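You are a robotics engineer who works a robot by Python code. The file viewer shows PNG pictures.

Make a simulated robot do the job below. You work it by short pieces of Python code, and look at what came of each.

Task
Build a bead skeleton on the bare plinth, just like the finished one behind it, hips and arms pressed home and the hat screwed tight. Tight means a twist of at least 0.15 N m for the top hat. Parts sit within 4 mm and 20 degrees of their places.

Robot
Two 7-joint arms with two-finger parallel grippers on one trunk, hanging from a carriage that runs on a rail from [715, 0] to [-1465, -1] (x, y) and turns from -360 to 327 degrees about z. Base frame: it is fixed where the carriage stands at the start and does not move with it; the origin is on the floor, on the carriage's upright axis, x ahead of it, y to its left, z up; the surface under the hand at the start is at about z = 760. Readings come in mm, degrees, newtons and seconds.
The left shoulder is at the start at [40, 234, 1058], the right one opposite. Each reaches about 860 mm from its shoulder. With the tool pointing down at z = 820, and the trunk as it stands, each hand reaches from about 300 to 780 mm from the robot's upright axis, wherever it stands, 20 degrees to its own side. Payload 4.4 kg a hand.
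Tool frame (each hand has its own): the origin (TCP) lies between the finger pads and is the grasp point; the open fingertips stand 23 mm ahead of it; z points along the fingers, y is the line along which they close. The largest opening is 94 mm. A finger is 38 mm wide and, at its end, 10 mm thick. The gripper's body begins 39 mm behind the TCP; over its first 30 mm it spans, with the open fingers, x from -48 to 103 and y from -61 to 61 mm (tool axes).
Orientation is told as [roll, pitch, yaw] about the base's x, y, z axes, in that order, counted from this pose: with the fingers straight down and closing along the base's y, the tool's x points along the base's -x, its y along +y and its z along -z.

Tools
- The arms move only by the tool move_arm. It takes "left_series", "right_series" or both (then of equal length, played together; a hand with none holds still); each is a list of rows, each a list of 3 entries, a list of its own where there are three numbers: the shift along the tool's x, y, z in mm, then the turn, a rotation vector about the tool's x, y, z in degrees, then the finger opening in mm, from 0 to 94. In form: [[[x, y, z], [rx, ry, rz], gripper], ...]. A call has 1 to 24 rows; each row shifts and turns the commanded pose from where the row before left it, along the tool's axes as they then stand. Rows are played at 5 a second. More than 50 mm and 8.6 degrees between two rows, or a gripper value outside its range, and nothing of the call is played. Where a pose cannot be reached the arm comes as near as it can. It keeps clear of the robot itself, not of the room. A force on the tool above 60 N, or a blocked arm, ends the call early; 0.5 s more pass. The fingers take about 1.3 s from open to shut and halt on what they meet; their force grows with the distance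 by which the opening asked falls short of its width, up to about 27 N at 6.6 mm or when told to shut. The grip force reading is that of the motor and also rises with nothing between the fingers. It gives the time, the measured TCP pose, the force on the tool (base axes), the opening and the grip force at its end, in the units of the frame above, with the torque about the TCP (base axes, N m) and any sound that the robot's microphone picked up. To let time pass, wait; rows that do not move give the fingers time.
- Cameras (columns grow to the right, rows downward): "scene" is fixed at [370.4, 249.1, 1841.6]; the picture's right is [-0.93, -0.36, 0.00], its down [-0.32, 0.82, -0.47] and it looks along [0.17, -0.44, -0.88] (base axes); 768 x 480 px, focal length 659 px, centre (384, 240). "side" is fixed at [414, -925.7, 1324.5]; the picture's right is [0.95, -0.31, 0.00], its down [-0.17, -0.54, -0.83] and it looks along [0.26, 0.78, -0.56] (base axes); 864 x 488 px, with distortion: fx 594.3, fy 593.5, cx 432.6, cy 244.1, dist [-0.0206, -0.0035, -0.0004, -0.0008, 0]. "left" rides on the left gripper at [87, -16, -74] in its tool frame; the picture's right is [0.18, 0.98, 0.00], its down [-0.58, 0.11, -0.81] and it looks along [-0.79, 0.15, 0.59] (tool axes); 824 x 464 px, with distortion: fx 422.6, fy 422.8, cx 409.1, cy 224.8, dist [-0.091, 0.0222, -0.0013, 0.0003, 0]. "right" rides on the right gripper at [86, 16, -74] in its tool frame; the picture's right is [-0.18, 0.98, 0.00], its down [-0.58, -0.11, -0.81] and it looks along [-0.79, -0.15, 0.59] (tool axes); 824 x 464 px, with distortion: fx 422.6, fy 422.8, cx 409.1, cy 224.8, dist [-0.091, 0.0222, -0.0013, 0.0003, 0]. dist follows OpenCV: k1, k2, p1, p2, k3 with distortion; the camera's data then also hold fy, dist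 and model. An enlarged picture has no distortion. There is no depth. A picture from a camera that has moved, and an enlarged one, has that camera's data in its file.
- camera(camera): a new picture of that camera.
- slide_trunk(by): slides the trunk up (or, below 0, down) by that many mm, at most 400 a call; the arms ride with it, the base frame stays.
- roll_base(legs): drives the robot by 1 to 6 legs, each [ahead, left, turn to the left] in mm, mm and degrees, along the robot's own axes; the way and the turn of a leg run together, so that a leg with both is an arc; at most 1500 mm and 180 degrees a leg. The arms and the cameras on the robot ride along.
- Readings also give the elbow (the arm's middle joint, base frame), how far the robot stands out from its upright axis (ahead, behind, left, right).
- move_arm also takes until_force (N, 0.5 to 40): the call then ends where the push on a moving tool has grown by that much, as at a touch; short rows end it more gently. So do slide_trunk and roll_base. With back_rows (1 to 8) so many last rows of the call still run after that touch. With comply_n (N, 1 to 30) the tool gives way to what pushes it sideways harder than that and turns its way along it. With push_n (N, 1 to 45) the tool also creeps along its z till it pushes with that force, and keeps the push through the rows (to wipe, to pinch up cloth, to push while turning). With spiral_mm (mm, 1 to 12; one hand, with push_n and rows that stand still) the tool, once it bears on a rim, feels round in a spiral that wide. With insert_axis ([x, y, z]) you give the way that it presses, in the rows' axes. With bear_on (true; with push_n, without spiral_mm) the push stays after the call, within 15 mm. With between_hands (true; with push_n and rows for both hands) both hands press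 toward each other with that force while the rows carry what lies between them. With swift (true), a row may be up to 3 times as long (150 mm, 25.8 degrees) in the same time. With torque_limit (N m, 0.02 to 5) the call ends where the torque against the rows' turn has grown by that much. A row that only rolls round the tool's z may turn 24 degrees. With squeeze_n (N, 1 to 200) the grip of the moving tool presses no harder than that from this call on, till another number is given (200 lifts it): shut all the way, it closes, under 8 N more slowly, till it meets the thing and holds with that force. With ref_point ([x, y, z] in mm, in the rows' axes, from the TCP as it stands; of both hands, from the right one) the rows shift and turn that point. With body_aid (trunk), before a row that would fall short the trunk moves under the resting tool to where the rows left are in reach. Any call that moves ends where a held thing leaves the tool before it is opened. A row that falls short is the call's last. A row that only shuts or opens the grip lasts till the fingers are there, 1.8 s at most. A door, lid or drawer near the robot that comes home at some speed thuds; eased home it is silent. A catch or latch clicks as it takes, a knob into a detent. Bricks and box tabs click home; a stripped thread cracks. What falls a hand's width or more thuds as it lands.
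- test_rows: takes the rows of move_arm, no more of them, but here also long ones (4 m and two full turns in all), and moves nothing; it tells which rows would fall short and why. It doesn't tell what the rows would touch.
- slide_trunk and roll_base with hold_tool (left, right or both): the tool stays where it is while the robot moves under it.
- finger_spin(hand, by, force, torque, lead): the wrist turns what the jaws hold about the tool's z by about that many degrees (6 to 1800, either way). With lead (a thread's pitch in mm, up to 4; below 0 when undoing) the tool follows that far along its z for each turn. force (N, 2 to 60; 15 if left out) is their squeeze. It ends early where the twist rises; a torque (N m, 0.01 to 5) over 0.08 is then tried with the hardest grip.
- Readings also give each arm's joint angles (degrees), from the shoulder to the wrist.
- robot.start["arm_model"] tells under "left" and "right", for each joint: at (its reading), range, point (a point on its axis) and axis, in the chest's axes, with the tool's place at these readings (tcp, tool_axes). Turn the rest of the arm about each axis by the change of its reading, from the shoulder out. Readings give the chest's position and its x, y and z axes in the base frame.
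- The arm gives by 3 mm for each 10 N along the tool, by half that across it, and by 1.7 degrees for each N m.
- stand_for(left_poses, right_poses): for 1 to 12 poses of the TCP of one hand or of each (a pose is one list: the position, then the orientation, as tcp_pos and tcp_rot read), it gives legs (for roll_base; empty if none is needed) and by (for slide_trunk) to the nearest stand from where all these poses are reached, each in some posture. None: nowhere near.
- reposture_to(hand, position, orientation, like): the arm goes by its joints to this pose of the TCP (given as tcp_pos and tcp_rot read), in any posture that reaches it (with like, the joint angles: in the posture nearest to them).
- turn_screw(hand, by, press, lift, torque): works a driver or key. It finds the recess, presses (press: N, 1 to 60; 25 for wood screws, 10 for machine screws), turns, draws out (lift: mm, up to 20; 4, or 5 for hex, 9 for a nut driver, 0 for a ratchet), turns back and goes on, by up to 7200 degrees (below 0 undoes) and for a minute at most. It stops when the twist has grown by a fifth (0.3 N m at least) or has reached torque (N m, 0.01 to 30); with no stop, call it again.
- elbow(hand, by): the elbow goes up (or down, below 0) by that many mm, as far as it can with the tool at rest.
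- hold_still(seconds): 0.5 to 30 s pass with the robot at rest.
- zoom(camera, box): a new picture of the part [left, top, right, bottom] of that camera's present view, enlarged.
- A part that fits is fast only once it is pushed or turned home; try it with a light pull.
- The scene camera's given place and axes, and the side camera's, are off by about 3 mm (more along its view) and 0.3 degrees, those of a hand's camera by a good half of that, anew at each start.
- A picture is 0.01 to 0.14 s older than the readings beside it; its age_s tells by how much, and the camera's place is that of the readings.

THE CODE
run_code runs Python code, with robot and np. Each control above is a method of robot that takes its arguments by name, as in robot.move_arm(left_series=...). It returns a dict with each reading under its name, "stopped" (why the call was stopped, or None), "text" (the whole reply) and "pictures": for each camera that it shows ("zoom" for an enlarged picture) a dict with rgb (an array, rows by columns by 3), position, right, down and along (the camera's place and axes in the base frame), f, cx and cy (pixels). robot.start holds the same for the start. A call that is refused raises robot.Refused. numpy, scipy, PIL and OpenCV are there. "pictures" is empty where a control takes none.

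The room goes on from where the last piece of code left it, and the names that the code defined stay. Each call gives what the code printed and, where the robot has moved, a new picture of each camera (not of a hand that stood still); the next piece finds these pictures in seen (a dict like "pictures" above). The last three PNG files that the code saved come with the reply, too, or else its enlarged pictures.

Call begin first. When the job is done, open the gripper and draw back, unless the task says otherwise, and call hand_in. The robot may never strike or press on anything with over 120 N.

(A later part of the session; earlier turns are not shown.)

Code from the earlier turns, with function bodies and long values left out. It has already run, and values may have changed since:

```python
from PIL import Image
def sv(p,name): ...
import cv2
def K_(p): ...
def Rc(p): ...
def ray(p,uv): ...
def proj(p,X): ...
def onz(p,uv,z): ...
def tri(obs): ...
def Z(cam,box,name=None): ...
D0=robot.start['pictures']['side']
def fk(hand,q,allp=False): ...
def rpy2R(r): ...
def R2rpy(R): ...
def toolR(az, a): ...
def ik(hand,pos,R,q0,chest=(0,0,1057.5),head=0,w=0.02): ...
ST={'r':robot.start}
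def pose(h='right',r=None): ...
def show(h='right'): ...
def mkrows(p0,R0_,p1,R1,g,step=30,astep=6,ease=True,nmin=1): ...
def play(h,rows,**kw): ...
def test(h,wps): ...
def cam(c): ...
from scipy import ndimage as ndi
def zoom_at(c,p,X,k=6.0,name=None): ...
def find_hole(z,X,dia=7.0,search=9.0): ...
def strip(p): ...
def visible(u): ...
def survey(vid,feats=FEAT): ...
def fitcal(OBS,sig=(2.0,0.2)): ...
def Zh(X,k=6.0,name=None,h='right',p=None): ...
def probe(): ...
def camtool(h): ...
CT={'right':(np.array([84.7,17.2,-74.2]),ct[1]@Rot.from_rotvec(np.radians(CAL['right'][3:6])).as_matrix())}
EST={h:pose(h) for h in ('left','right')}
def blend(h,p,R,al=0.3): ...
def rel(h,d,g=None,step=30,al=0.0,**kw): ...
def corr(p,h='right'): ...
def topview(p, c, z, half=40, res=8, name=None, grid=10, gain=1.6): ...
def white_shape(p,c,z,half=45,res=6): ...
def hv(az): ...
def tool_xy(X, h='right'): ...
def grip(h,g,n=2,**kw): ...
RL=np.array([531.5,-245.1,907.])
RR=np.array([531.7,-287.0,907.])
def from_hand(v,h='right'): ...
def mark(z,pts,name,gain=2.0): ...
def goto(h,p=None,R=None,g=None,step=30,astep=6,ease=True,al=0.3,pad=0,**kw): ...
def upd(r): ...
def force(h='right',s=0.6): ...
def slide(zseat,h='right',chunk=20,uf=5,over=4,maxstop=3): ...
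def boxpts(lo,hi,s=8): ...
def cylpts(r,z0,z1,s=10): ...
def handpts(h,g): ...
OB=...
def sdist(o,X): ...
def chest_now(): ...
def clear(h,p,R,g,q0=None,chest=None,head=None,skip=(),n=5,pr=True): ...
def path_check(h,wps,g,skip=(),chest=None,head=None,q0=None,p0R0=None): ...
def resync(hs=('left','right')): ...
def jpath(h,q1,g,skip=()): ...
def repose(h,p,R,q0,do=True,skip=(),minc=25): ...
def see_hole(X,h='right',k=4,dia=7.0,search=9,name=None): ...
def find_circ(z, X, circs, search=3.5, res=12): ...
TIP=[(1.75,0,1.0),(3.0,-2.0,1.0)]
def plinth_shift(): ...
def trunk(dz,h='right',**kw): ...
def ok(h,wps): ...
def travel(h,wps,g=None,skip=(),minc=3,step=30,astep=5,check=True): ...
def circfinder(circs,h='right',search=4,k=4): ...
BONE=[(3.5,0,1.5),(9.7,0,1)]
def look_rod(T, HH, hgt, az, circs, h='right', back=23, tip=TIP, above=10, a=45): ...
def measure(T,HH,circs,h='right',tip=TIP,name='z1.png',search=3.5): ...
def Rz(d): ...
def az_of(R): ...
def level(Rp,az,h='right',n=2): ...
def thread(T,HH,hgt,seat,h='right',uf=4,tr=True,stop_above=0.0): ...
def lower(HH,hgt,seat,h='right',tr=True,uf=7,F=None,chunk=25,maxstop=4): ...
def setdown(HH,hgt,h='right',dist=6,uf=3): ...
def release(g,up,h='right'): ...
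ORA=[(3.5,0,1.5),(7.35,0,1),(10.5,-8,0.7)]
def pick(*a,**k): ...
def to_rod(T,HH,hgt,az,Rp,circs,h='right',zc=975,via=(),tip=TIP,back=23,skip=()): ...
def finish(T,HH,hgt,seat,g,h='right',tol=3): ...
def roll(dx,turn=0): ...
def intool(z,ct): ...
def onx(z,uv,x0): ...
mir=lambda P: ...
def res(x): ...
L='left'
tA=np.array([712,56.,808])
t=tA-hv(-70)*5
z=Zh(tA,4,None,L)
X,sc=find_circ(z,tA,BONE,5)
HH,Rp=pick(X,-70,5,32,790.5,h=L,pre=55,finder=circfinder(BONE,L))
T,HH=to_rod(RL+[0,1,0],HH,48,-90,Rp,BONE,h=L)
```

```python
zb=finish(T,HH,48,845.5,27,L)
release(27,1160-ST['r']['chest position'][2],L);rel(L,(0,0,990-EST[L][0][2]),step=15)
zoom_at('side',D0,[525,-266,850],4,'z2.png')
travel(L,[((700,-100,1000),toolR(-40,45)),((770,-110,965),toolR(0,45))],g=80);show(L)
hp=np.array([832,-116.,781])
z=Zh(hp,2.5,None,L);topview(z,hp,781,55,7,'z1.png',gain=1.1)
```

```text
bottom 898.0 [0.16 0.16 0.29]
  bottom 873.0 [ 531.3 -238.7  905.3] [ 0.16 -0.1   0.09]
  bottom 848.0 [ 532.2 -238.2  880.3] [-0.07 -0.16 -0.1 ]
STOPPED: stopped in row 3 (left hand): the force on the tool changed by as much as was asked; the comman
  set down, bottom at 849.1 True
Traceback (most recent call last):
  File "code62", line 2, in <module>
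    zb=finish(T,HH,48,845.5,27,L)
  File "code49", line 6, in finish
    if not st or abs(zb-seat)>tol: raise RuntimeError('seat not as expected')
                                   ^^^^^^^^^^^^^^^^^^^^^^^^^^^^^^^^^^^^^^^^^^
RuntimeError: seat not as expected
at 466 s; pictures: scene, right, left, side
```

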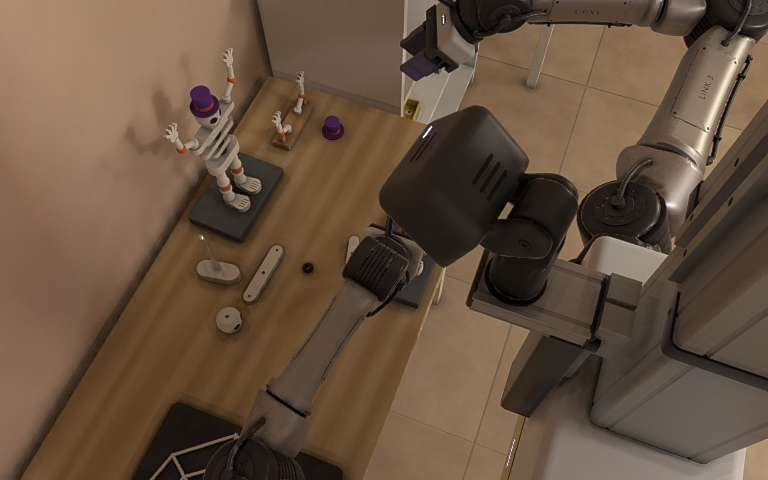

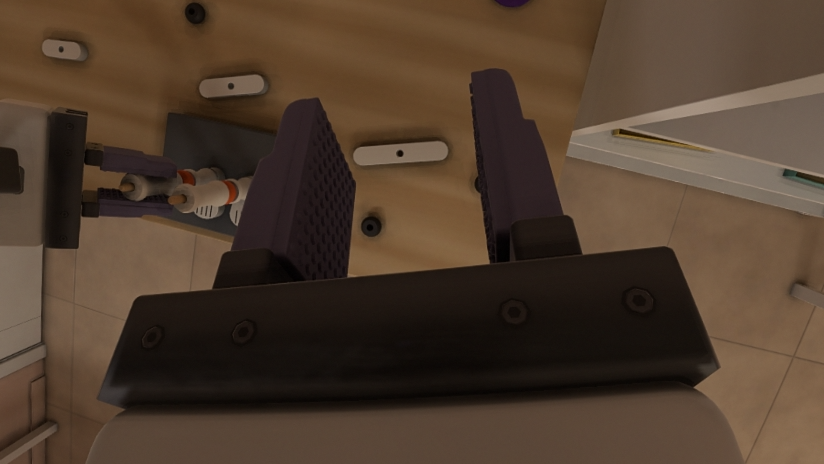

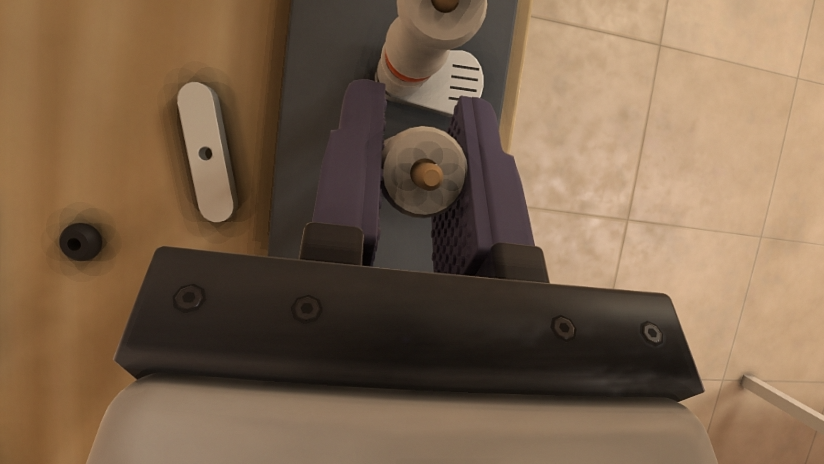

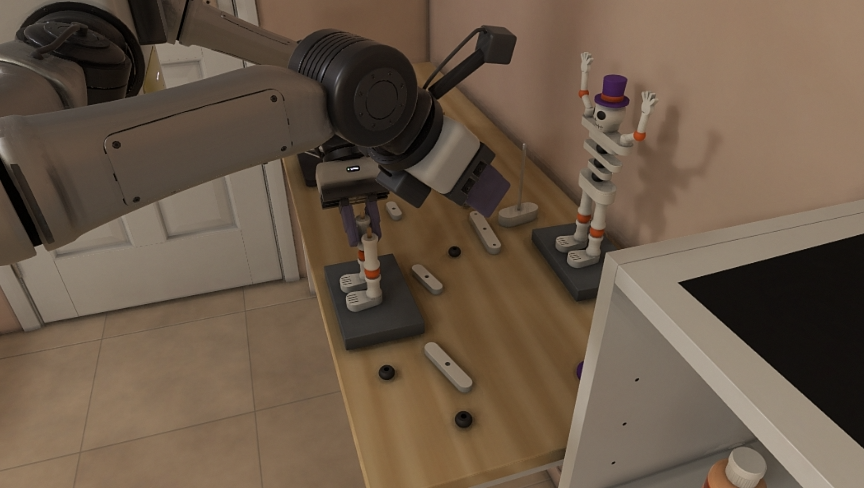

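```python
release(27,1160-ST['r']['chest position'][2],L);rel(L,(0,0,990-EST[L][0][2]),step=15)
zoom_at('side',D0,[525,-266,850],4,'z2.png')
travel(L,[((700,-100,1000),toolR(-40,45)),((770,-110,965),toolR(0,45))],g=80);show(L)
hp=np.array([832,-116.,781])
z=Zh(hp,2.5,None,L);topview(z,hp,781,55,7,'z1.png',gain=1.1)
```

```text
left t 470.4 pos [531.0, -239.3, 925.5] rot [-0.5, 44.8, 89.6] F [0.2, -0.6, 0.4] T [-0.03, 0.02, -0.04] gap 26.5 gf 0.0 q [64.2, -1.3, -86.2, 104.0, -124.7, 56.2, 14.2] elb [572.6, 195.4, 999.4]
  clear [(40, 'fing-model'), (54, 'fing-skel'), (65, 'fing-spine'), (70, 'cam-model')]
left t 477.5 pos [770.9, -109.0, 963.0] rot [-0.1, 45.5, -180.0] F [0.0, -0.1, 1.3] T [0.02, 0.03, 0.01] gap 79.7 gf 0.1 q [75.1, 1.1, -85.4, 87.4, -150.3, 89.0, 84.0] elb [598.7, 210.2, 1068.7]
at 477 s; pictures: scene, right, left, side, z2.png, z1.png
```

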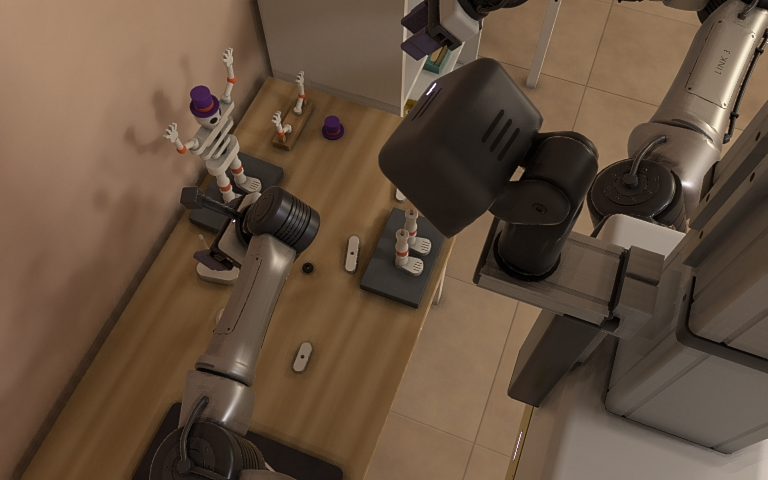

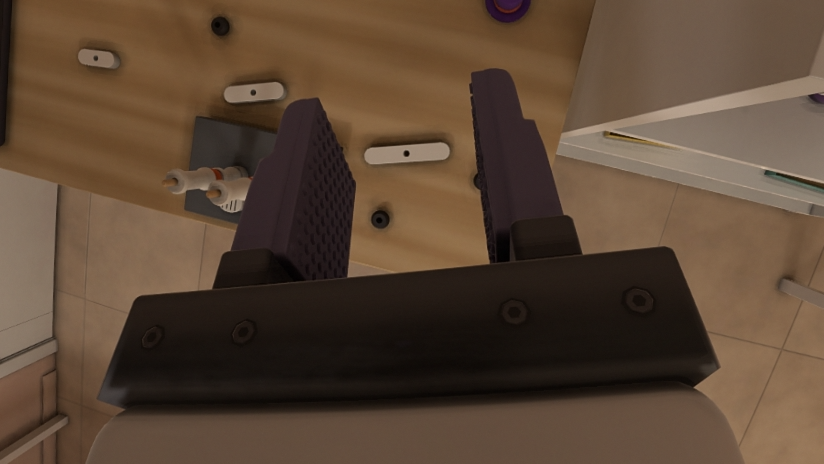

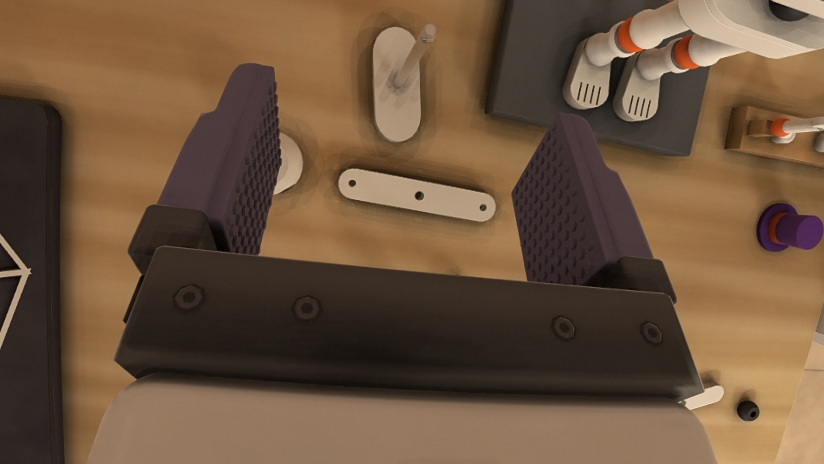

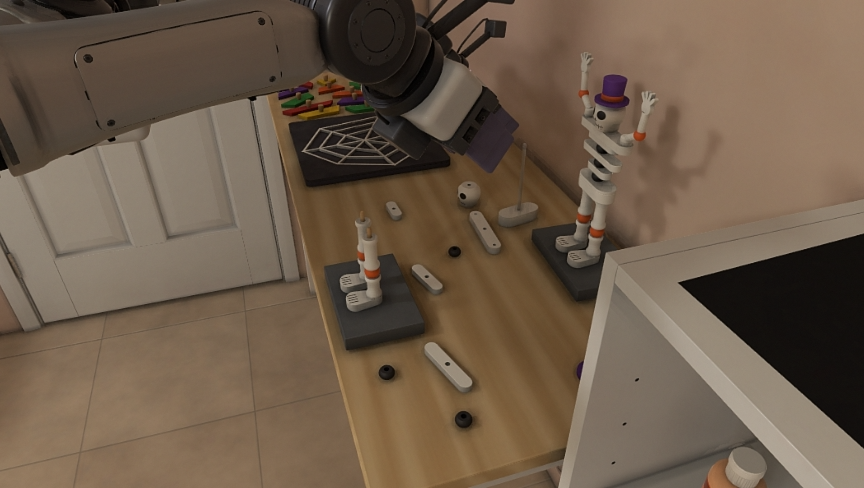

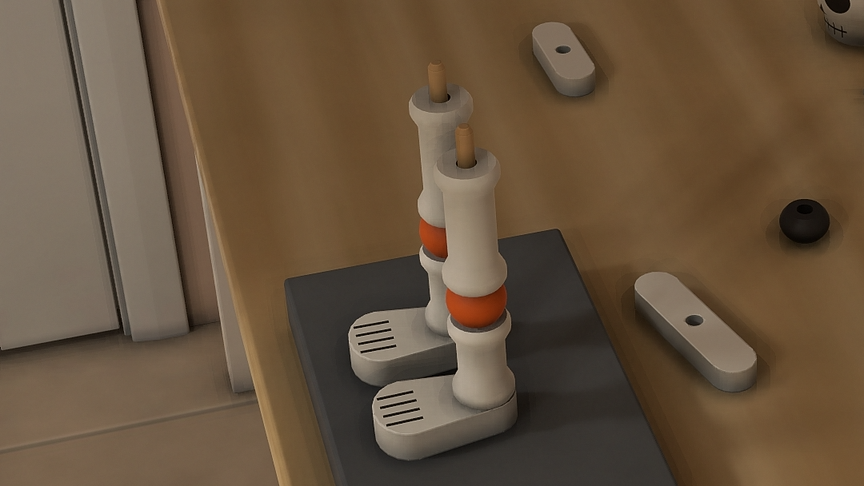

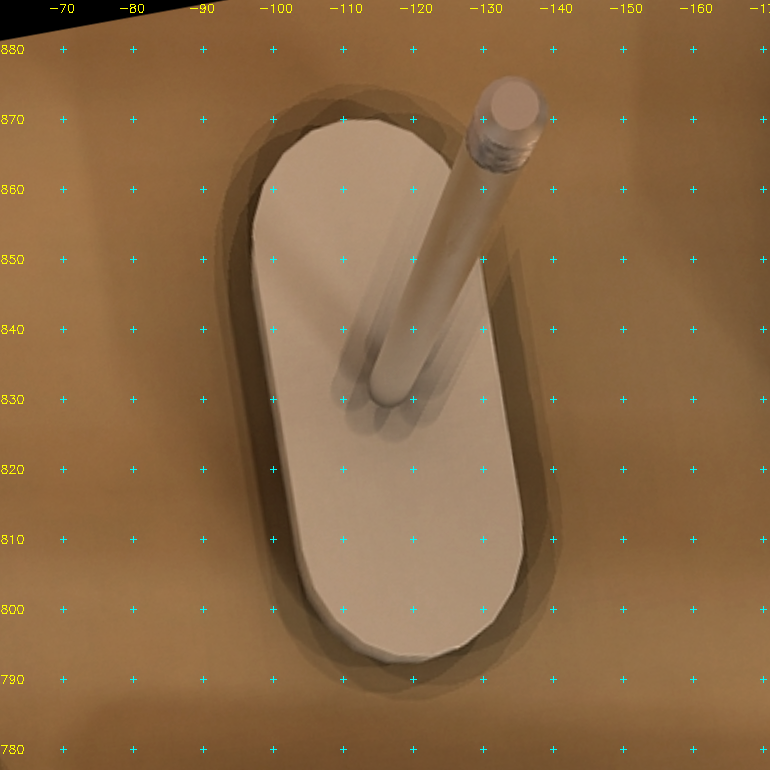

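```python
def stadium(z,X,az,half,rad,search=3,dang=4,res=8,extra=None):
    # fit a stadium outline on plane z=X[2]; returns centre, azimuth
    R_=half+rad+search+6;im=cv2.GaussianBlur(topview(z,X,X[2],R_,res).astype(np.float32),(0,0),1.3);n=im.shape[0]
    gx=cv2.Sobel(im,cv2.CV_32F,1,0,ksize=3)/8;gy=cv2.Sobel(im,cv2.CV_32F,0,1,ksize=3)/8
    valid=ndi.binary_erosion(im.sum(2)>1,iterations=8).astype(np.float32)
    def outline(half,rad):
        a=np.linspace(-np.pi/2,np.pi/2,30);s=np.linspace(-half,half,int(half*1.5)+2)
        P=np.r_[np.c_[half+rad*np.cos(a),rad*np.sin(a)],np.c_[-half-rad*np.cos(a),rad*np.sin(a)],np.c_[s,0*s+rad],np.c_[s,0*s-rad]]
        N=np.r_[np.c_[np.cos(a),np.sin(a)],np.c_[-np.cos(a),np.sin(a)],np.c_[0*s,0*s+1],np.c_[0*s,0*s-1]];return P,N
    def sc(v):
        P,N=outline(half+(v[3] if len(v)>3 else 0),rad+(v[4] if len(v)>3 else 0));M=Rz(v[2])[:2,:2];P=P@M.T+v[:2];N=N@M.T
        px=(n/2-.5-P[:,1]*res).astype(np.float32)[None];py=(n/2-.5-P[:,0]*res).astype(np.float32)[None]
        u=cv2.remap(gx,px,py,1)[0];w=cv2.remap(gy,px,py,1)[0];g=u*N[:,1:2]+w*N[:,0:1]
        return float((np.clip(g[:,2],0,None)**0.5*cv2.remap(valid,px,py,1)[0]).mean())
    best=max(((sc(np.array([a,b,az+c])),a,b,az+c) for a in np.arange(-search,search+.1,.5) for b in np.arange(-search,search+.1,.5) for c in np.arange(-dang,dang+.1,1.0)))
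    from scipy.optimize import minimize
    x0=np.r_[best[1:],0,0] if extra else np.array(best[1:])
    s=minimize(lambda v:-sc(v),x0,method='Nelder-Mead',options={'initial_simplex':np.r_[[x0],x0+np.eye(len(x0))*0.3]})
    C=np.array([X[0]+s.x[0],X[1]+s.x[1],X[2]]);hh,rr=(half+s.x[3],rad+s.x[4]) if extra else (half,rad)
    P,_=outline(hh,rr);P=np.c_[P@Rz(s.x[2])[:2,:2].T,np.zeros(len(P))]+C
    return C,s.x[2],hh,rr,P
def markpts(z,P,name,gain=1.2):
    o=np.clip(z['rgb']*gain,0,255).astype(np.uint8)
    for u in proj(z,P): cv2.circle(o,(int(round(u[0])),int(round(u[1]))),1,(0,255,0),-1)
    Image.fromarray(o).save(name)
C,azh,hh,rr,P=stadium(z,np.array([831.5,-116.5,781]),9,23,15.7,extra=True);print(C,azh,hh,rr);markpts(z,P,'z1.png')
t=C-hv(azh)*33
print(test(L,[((t[0],t[1],965),toolR(azh,45)),((t[0],t[1],789),toolR(azh,45))]))
clear(L,(t[0],t[1],790.5),toolR(azh,45),42,skip=('hips',))
clear(L,(t[0],t[1],790.5),toolR(azh,45),42,skip=('hips',),chest=np.array([195,0,1060.]),head=0)
# side camera: heights of hips and spine
dz_=Z('side',[470,135,570,235],'z2.png')
```

```text
[ 831.57 -116.5   781.  ] 9.213160716583554 22.56868487735087 15.86337712819484
every row is in reach
  q [  62.   -9.  -93.   59. -161.   74.   92.] err 0.0 elb [558. 149. 988.] [(0, 'cam', 'spine'), (10, 'fing', 'sh'), (16, 'fing', 'spine'), (22, 'body', 'sh'), (24, 'body', 'skull')]
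  q [  70.   -5.  -88.   71. -155.   85.   89.] err 0.0 elb [583. 169. 934.] [(0, 'cam', 'spine'), (10, 'fing', 'sh'), (16, 'fing', 'spine'), (22, 'body', 'sh'), (24, 'body', 'skull')]
at 477 s; pictures: scene, side, z1.png, z2.png
```

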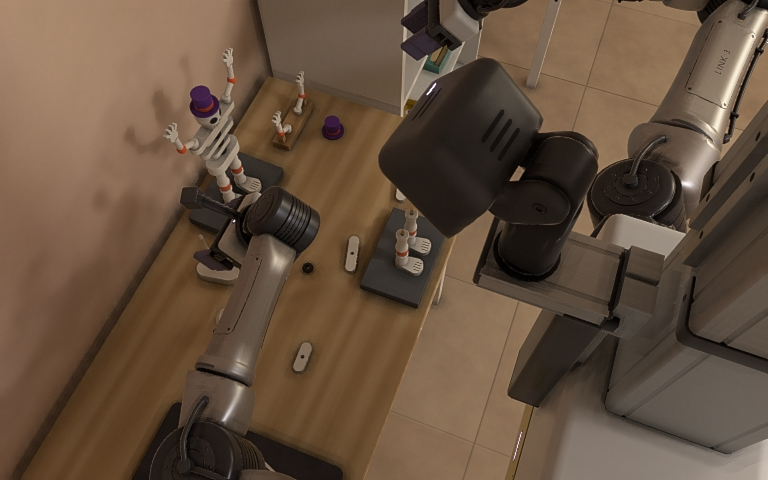

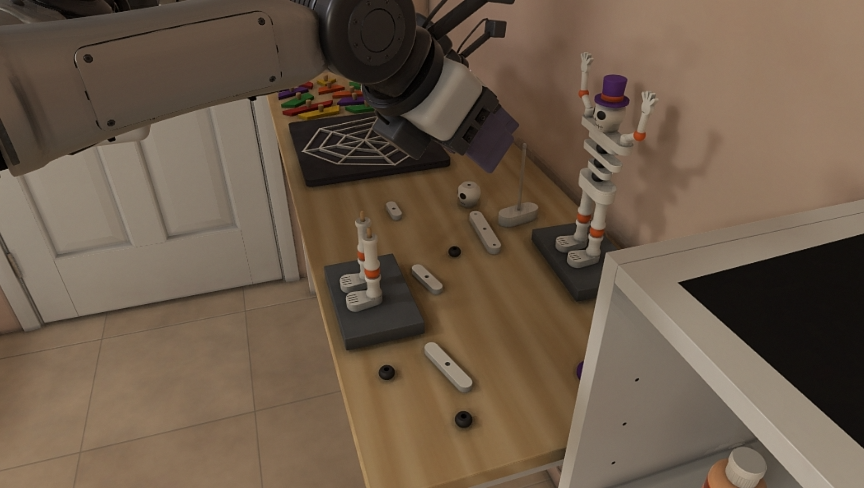

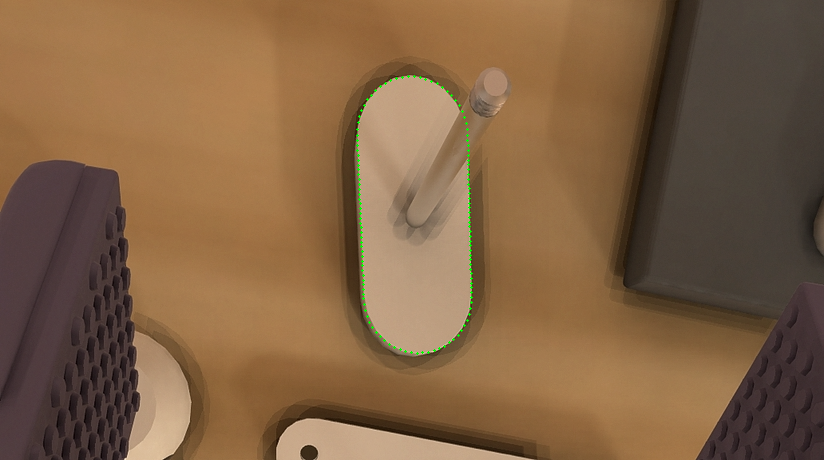

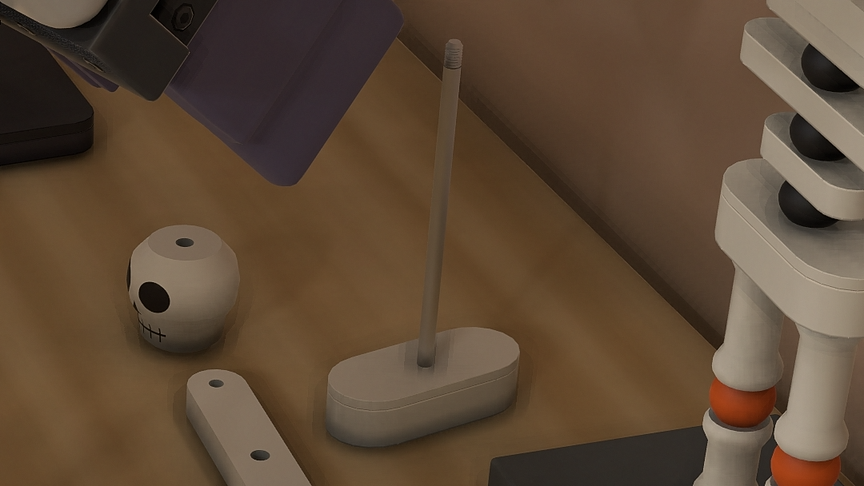

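```python
def handpts(h,g,_old=handpts):
    P=_old(h,g);c,Rm=CT[h]
    P['cam']=np.concatenate([boxpts([-14,-14,-27],[14,14,2],5)@Rm.T+c,np.linspace([40,0,-112],c-Rm[:,2]*14,8)]);return P
AH=36;t=C-hv(azh)*17
clear(L,(t[0],t[1],790),toolR(azh,AH),42,skip=('hips',),n=7)
t2=C-hv(azh)*35
print(test(L,[((t2[0],t2[1],965),toolR(azh,AH)),((t2[0],t2[1],830),toolR(azh,AH)),((t[0],t[1],830),toolR(azh,AH)),((t[0],t[1],788),toolR(azh,AH))]))
```

```text
q [  65.  -10. -103.   56. -164.   72.  101.] err 0.0 elb [ 562.  139. 1002.] [(8, 'cam', 'spine'), (9, 'body', 'sh'), (16, 'fing', 'spine'), (18, 'body', 'skull'), (18, 'fing', 'sh'), (22, 'body', 'table'), (26, 'fing', 'model')]
every row is in reach
at 477 s; pictures: scene, side
```

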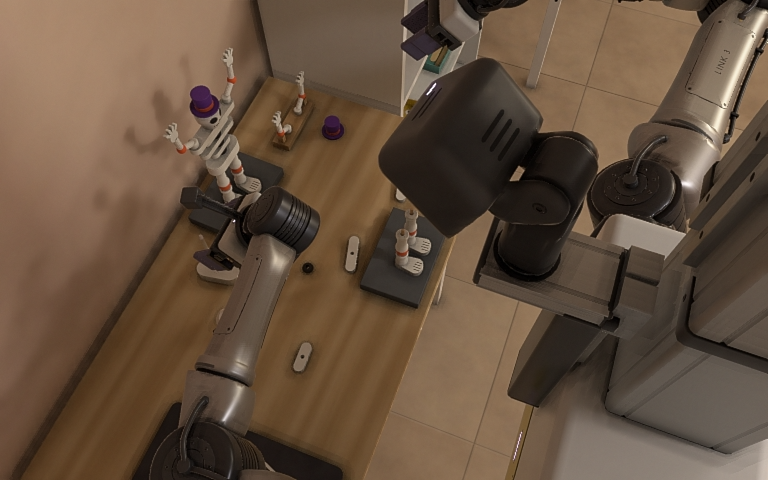

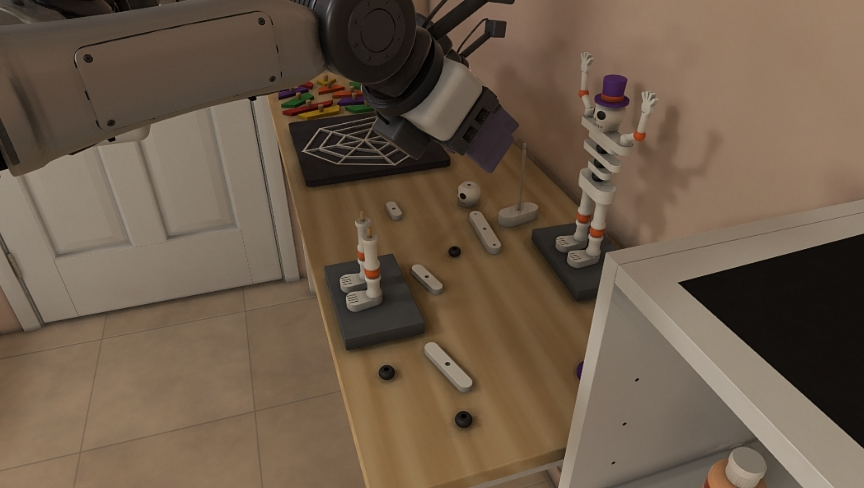

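```python
rel(L,(0,0,70),step=20);trunk(-70,L)
travel(L,[((t2[0],t2[1],960),toolR(azh,AH))],g=46)
r=goto(L,(t2[0],t2[1],835),step=5,until_force=4,al=0.4);show(L)
z=Zh(C,1.8,None,L);C,azh,hh,rr,P=stadium(z,C,azh,22.6,15.9);print(C,azh,tool_xy(C,L));markpts(z,P,'z1.png')
zoom_at('side',D0,[815,-118,860],3,'z2.png')
```

```text
clear [(28, 'fing-model'), (38, 'fing-spine'), (46, 'body-model'), (70, 'cam-model')]
left t 487.8 pos [797.5, -124.4, 836.4] rot [-0.3, 53.8, -171.0] F [-0.2, 0.3, -0.2] T [0.0, 0.0, -0.01] gap 45.4 gf 0.1 q [82.0, -7.5, -106.8, 73.5, -148.0, 81.3, 104.9] elb [600.7, 159.3, 1032.7]
[ 831.19 -114.18  781.  ] 9.47096839968265 [ 34.95   3.31 -54.56]
at 488 s; pictures: scene, right, left, side, z1.png, z2.png
```

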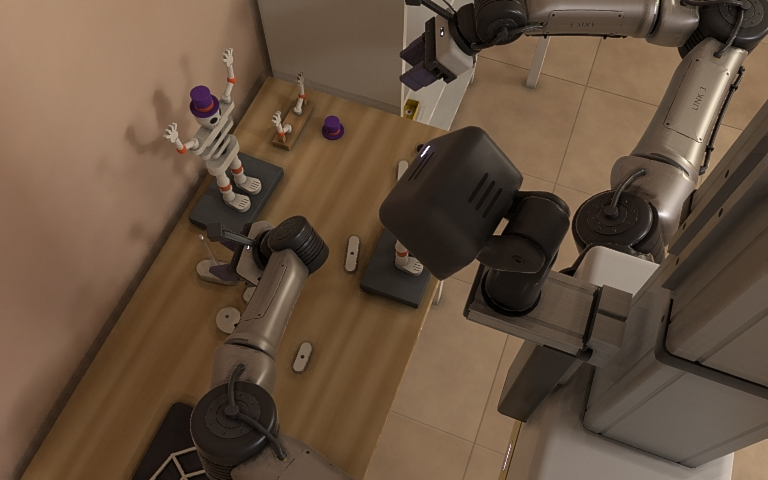

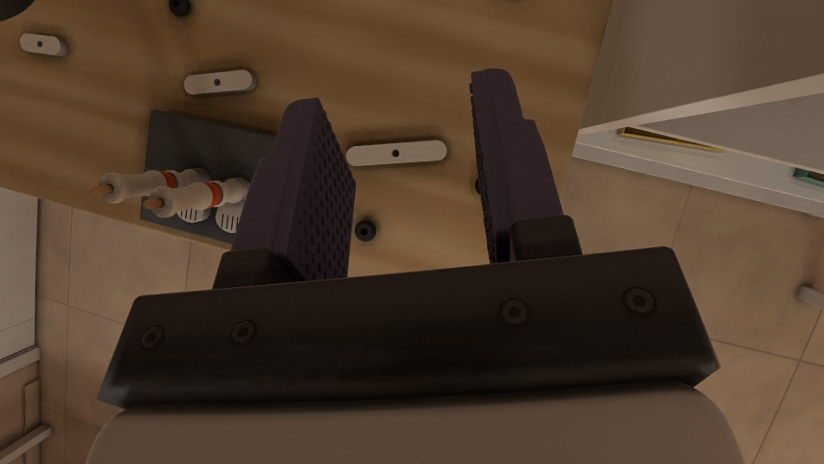

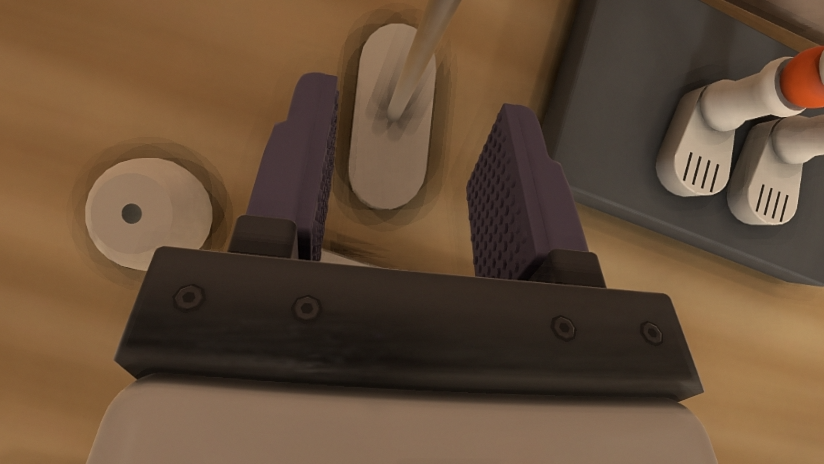

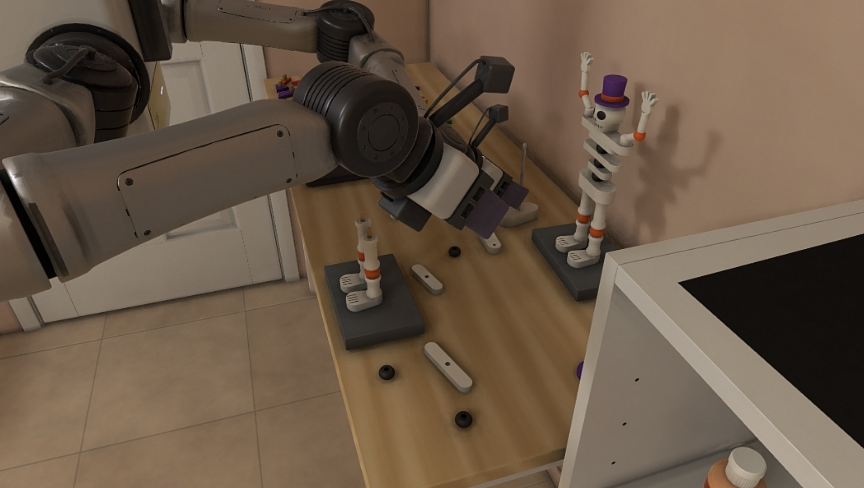

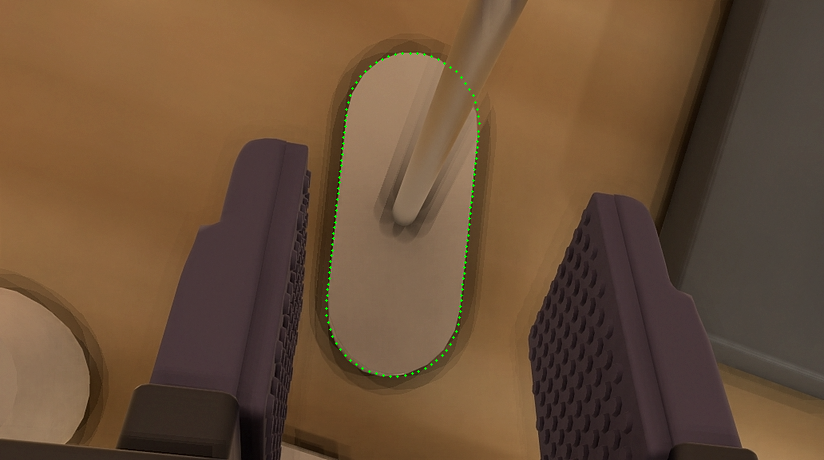

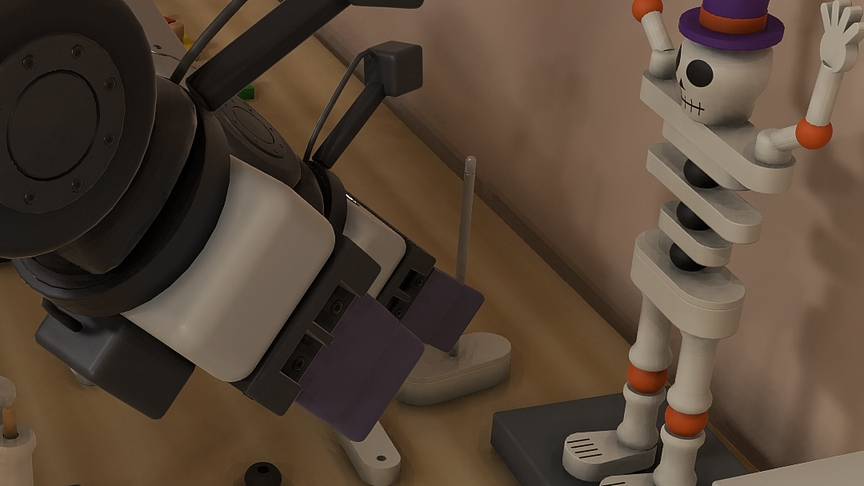

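```python
LAST={}
def stadfinder(az,half,rad,h,k=1.8,search=2.5):
    def f(X):
        z=Zh(X,k,None,h);C,a,_,_,P=stadium(z,X,az,half,rad,search,2);LAST['az']=a;LAST['z']=z;LAST['P']=P
        return C
    return f
HH,Rp=pick(C,9.4,18,42,790,h=L,a=AH,pre=25,finder=stadfinder(9.4,22.6,15.9,L));print(LAST['az'],az_of(Rp))
markpts(LAST['z'],LAST['P'],'z1.png');del OB['hips'],OB['spine']
zoom_at('side',D0,[815,-118,880],3,'z2.png')
```

```text
seen [ 832.85 -114.85  781.  ] [ 19.66  -0.71 -34.24]
STOPPED: stopped in row 8 (left hand): the force on the tool changed by as much as was asked; the comman
  touch at 788.9 expected 789
  before grip [16.89  0.21 -8.97]
left t 496.8 pos [815.2, -118.1, 790.3] rot [0.1, 54.0, -170.4] F [-0.8, 1.1, 0.2] T [0.01, -0.02, 0.02] gap 31.5 gf 26.7 q [77.4, -8.8, -108.7, 65.6, -151.3, 75.5, 104.8] elb [591.6, 149.9, 1000.3]
  gripped [15.26  1.51 -8.97]
left t 498.1 pos [814.7, -118.6, 821.8] rot [0.1, 54.0, -170.4] F [-0.3, 0.4, -0.3] T [0.0, 0.02, 0.01] gap 31.5 gf 27.1 q [80.1, -7.6, -106.9, 69.2, -149.6, 78.0, 103.7] elb [593.2, 155.5, 1017.9]
5.868547721202125 9.52840791483412
at 498 s; pictures: scene, left, side, z1.png, z2.png
```

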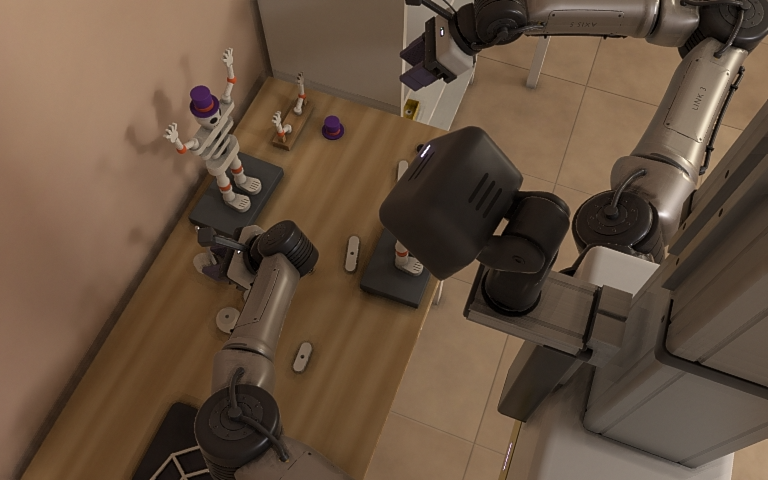

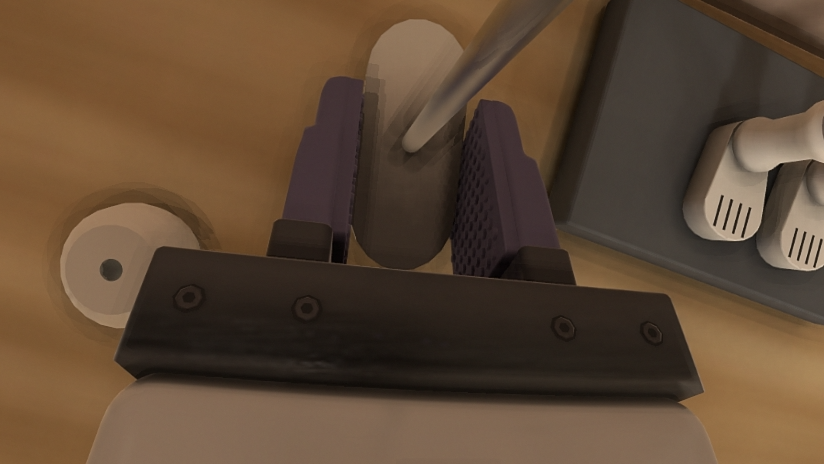

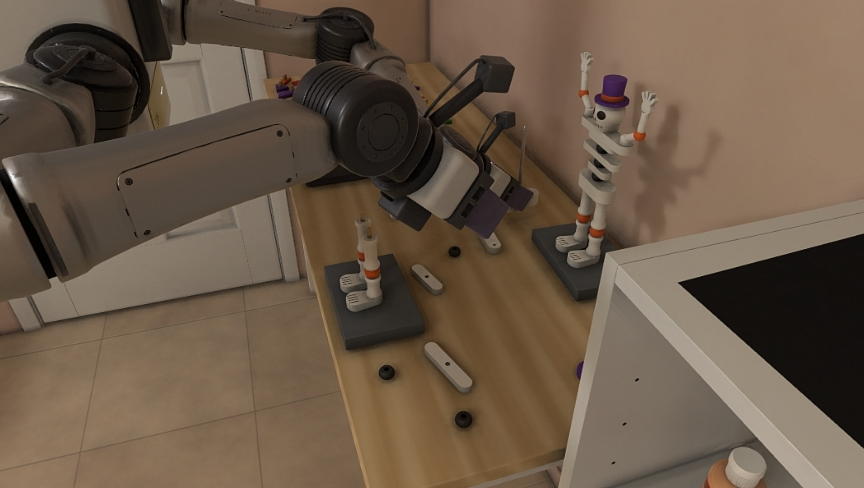

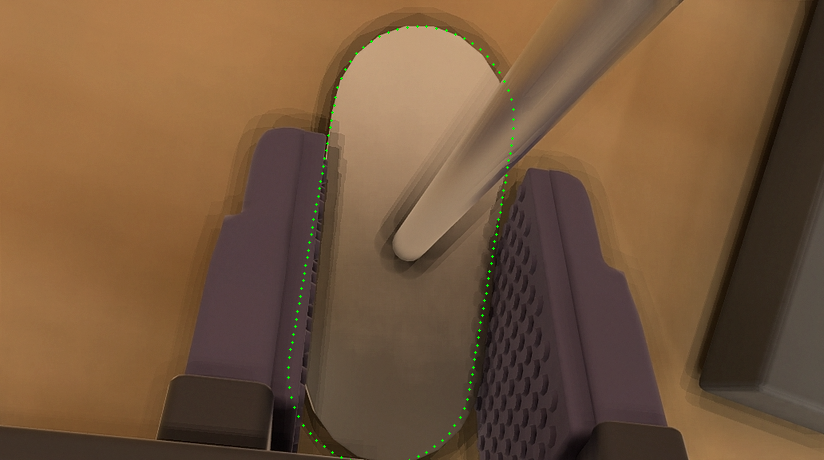

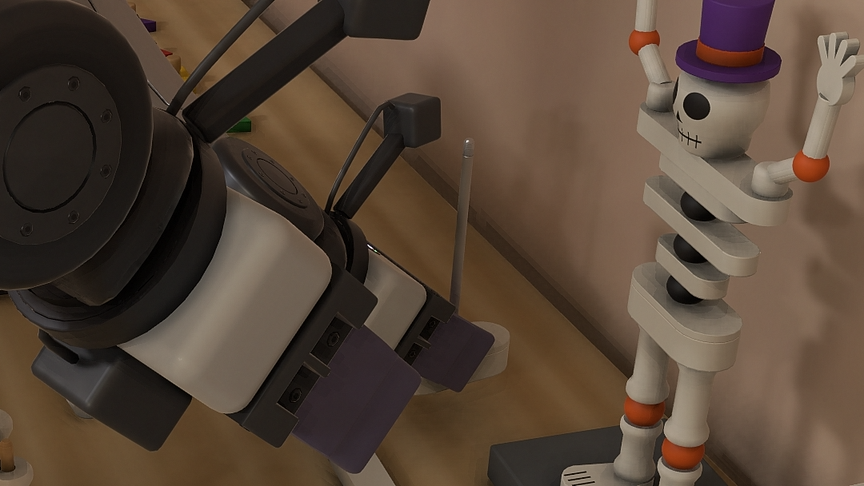

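```python
HH=np.array([16.9,0.1,-9.0]);P=EST[L][0]
Rl=lambda az: Rz(az-az_of(Rp))@Rp
travel(L,[((P[0]-10,P[1],900),EST[L][1]),((760,-110,980),Rl(0)),((620,-150,985),Rl(-60)),((489,-249,985),Rl(-90))],astep=4)
goto(L,(489,-249,948),Rl(-90),step=6,pad=1);level(Rp,-90,L);show(L)
z=Zh(RL,5,None,L);TL,s1=find_circ(z,RL,TIP);z2=Zh(RR,5,None,L);TR,s2=find_circ(z2,RR,TIP);print(TL,s1,TR,s2,TL-TR)
def outline(C,az,half,rad):
    a=np.linspace(-np.pi/2,np.pi/2,24);s=np.linspace(-half,half,24)
    P=np.r_[np.c_[half+rad*np.cos(a),rad*np.sin(a)],np.c_[-half-rad*np.cos(a),rad*np.sin(a)],np.c_[s,0*s+rad],np.c_[s,0*s-rad]]
    return np.c_[P@Rz(az)[:2,:2].T,np.zeros(len(P))]+C
H=from_hand(HH,L);z=Zh(H+[15,0,0],1.6,None,L);azn=az_of(EST[L][1])
markpts(z,np.r_[outline(H,azn,22.6,15.9),outline(H,azn,0,3),outline(TL,0,0,1.75),outline(TR,0,0,1.75)],'z1.png')
z=Zh(H+hv(azn)*14,3,None,L);markpts(z,np.r_[outline(H,azn,22.6,15.9),outline(H,azn,0,3)],'z2.png')
```

```text
clear [(31, 'body-model'), (46, 'body-skull'), (48, 'fing-skel'), (49, 'fing-model')]
  tilt left [-0.2   0.    0.37]
left t 508.3 pos [490.5, -249.2, 948.0] rot [0.1, 53.8, 89.7] F [-0.5, -0.5, -0.5] T [0.03, -0.01, 0.0] gap 31.5 gf 27.1 q [95.9, -4.2, -102.3, 113.2, -131.4, 32.2, 53.4] elb [606.7, 179.2, 1121.6]
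[ 531.33 -244.52  907.  ] 7.068975925445557 [ 531.28 -286.5   907.  ] 4.110951900482178 [ 0.05 41.98  0.  ]
at 508 s; pictures: scene, left, side, z1.png, z2.png
```

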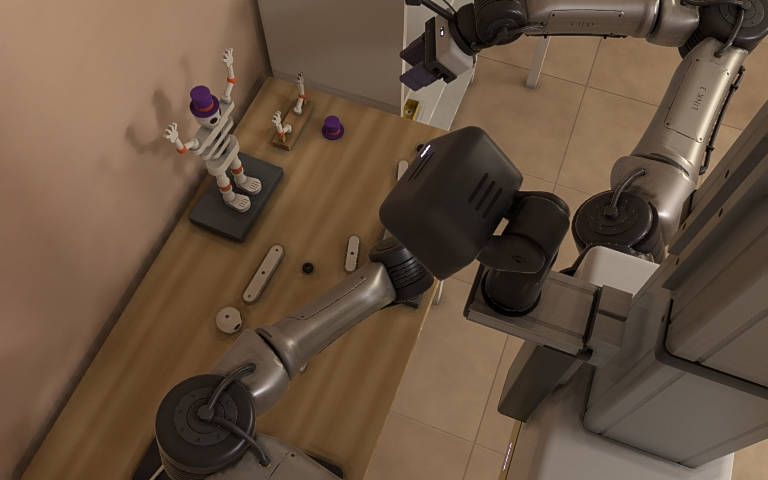

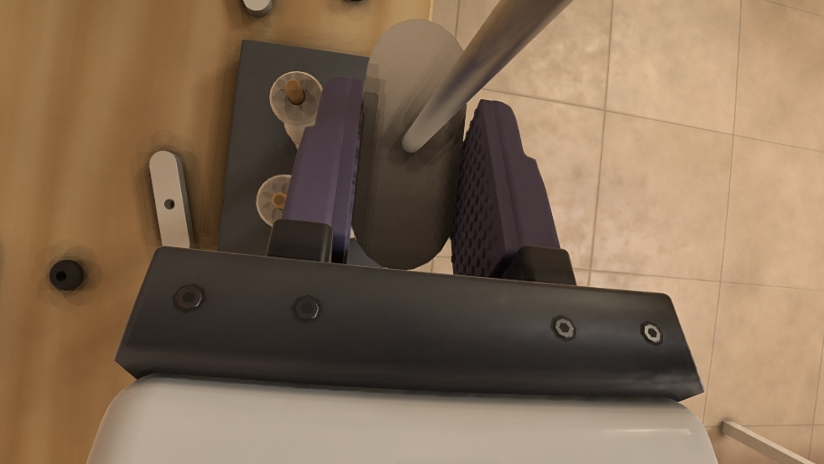

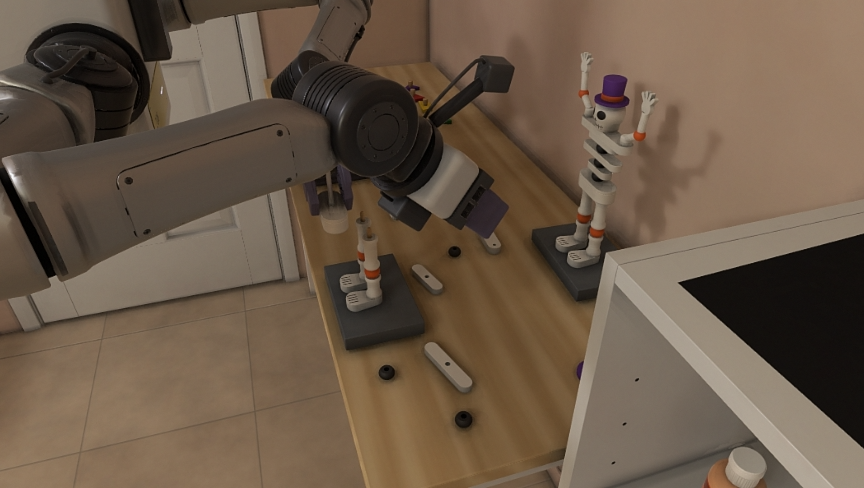

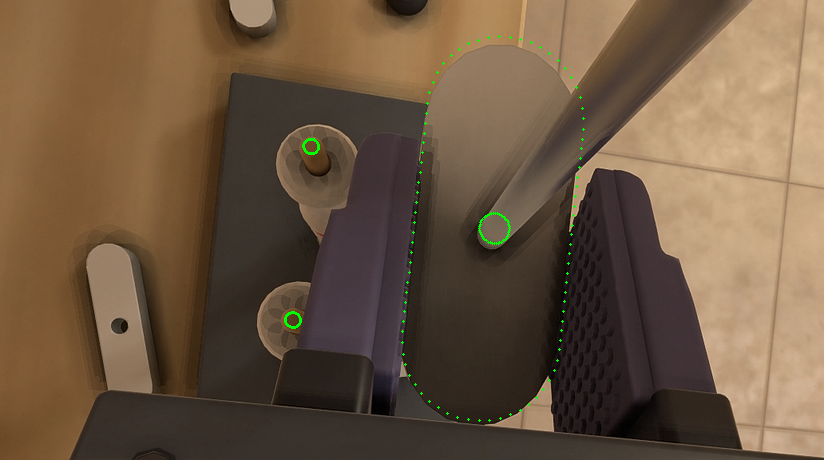

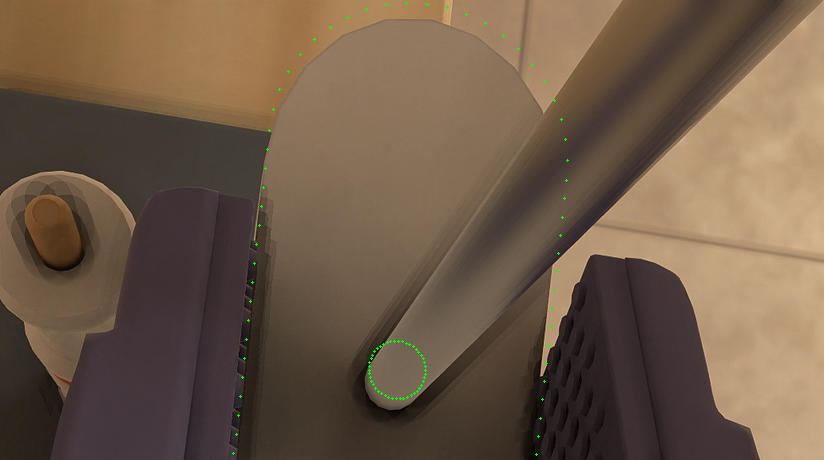

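```python
HH=np.array([16.0,0.3,-10.3]);H=from_hand(HH,L)
z=Zh(H+hv(azn)*3,1.7,None,L)
topview(z,H,H[2],42,11,'z1.png',grid=5,gain=1.5)
for s_,nm in ((22.6,'far'),(-22.6,'near')):
    X,sc=find_circ(z,H+hv(azn)*s_,[(15.9,0,1)],1.5);print(nm,tool_xy(X,L),sc)
X,sc=find_circ(z,H,[(3.0,0,1)],1.5);print('spine',tool_xy(X,L),sc,H,azn)
```

```text
far [ 38.35   0.05 -10.3 ] 2.0464541912078857
near [ -6.6    0.72 -10.3 ] 2.1902079582214355
spine [ 15.92   0.3  -10.3 ] 3.393340826034546 [ 489.65 -265.06  937.7 ] -90.37155296181774
at 508 s; pictures: z1.png
```

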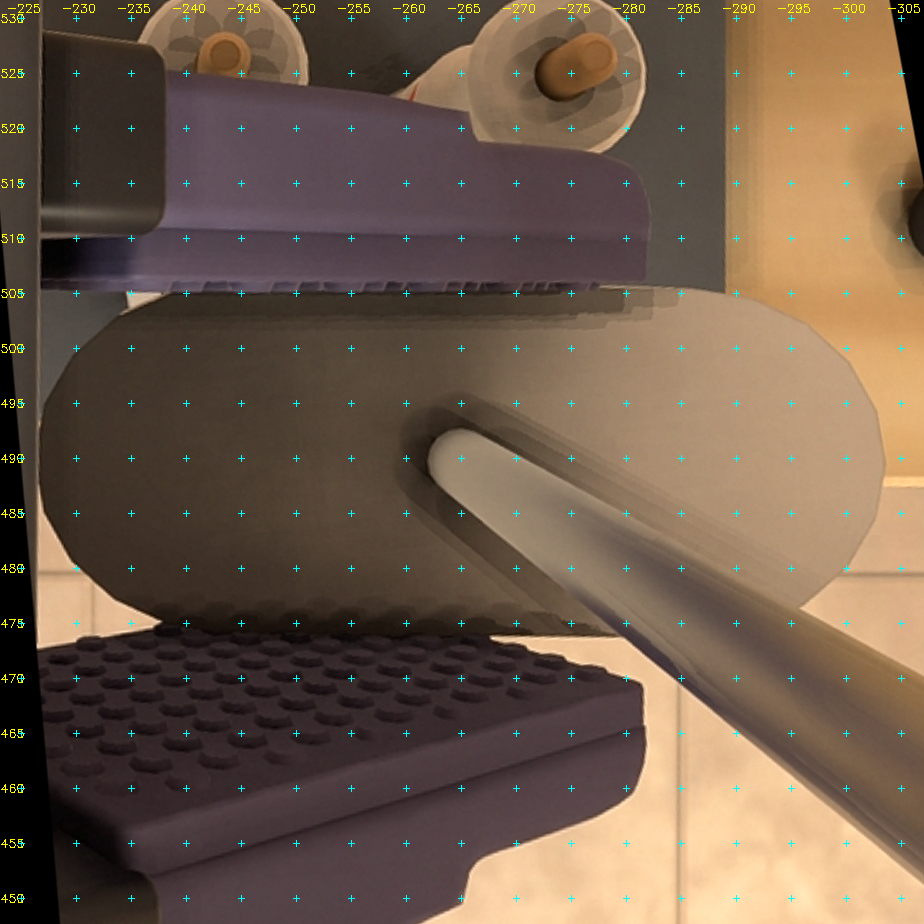

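```python
HH=np.array([15.9,0.3,-10.3]);M=(TL+TR)/2
goto(L,None,Rz(0.4)@EST[L][1],al=0)
d=M-from_hand(HH,L);print(d);rel(L,(d[0],d[1],0),step=8,pad=1)
r=rel(L,(0,0,940-EST[L][0][2]),step=2,until_force=3);print(force(L))
zoom_at('side',D0,M+[0,0,0],6,'z1.png')
r=rel(L,(0,0,-16),step=0.8,until_force=5,ease=False);print(EST[L][0],force(L));show(L)
zoom_at('side',D0,M+[0,0,0],6,'z2.png')
Zh(M+[0,0,-5],4,'z3.png','right')
```

```text
[ 41.55  -0.55 -30.7 ]
[-0.09  0.13 -0.26]
STOPPED: stopped in row 6 (left hand): the force on the tool changed by as much as was asked; the comman
[ 531.   -249.61  937.6 ] [-0.28 -0.08  0.53]
left t 515.1 pos [529.7, -250.8, 937.6] rot [0.1, 53.8, 90.4] F [0.2, -0.2, -0.1] T [0.01, 0.01, -0.01] gap 31.5 gf 27.0 q [97.4, -3.5, -105.8, 107.6, -127.2, 25.4, 48.6] elb [603.2, 181.2, 1134.7]
at 515 s; pictures: scene, left, side, z1.png, z2.png, z3.png
```

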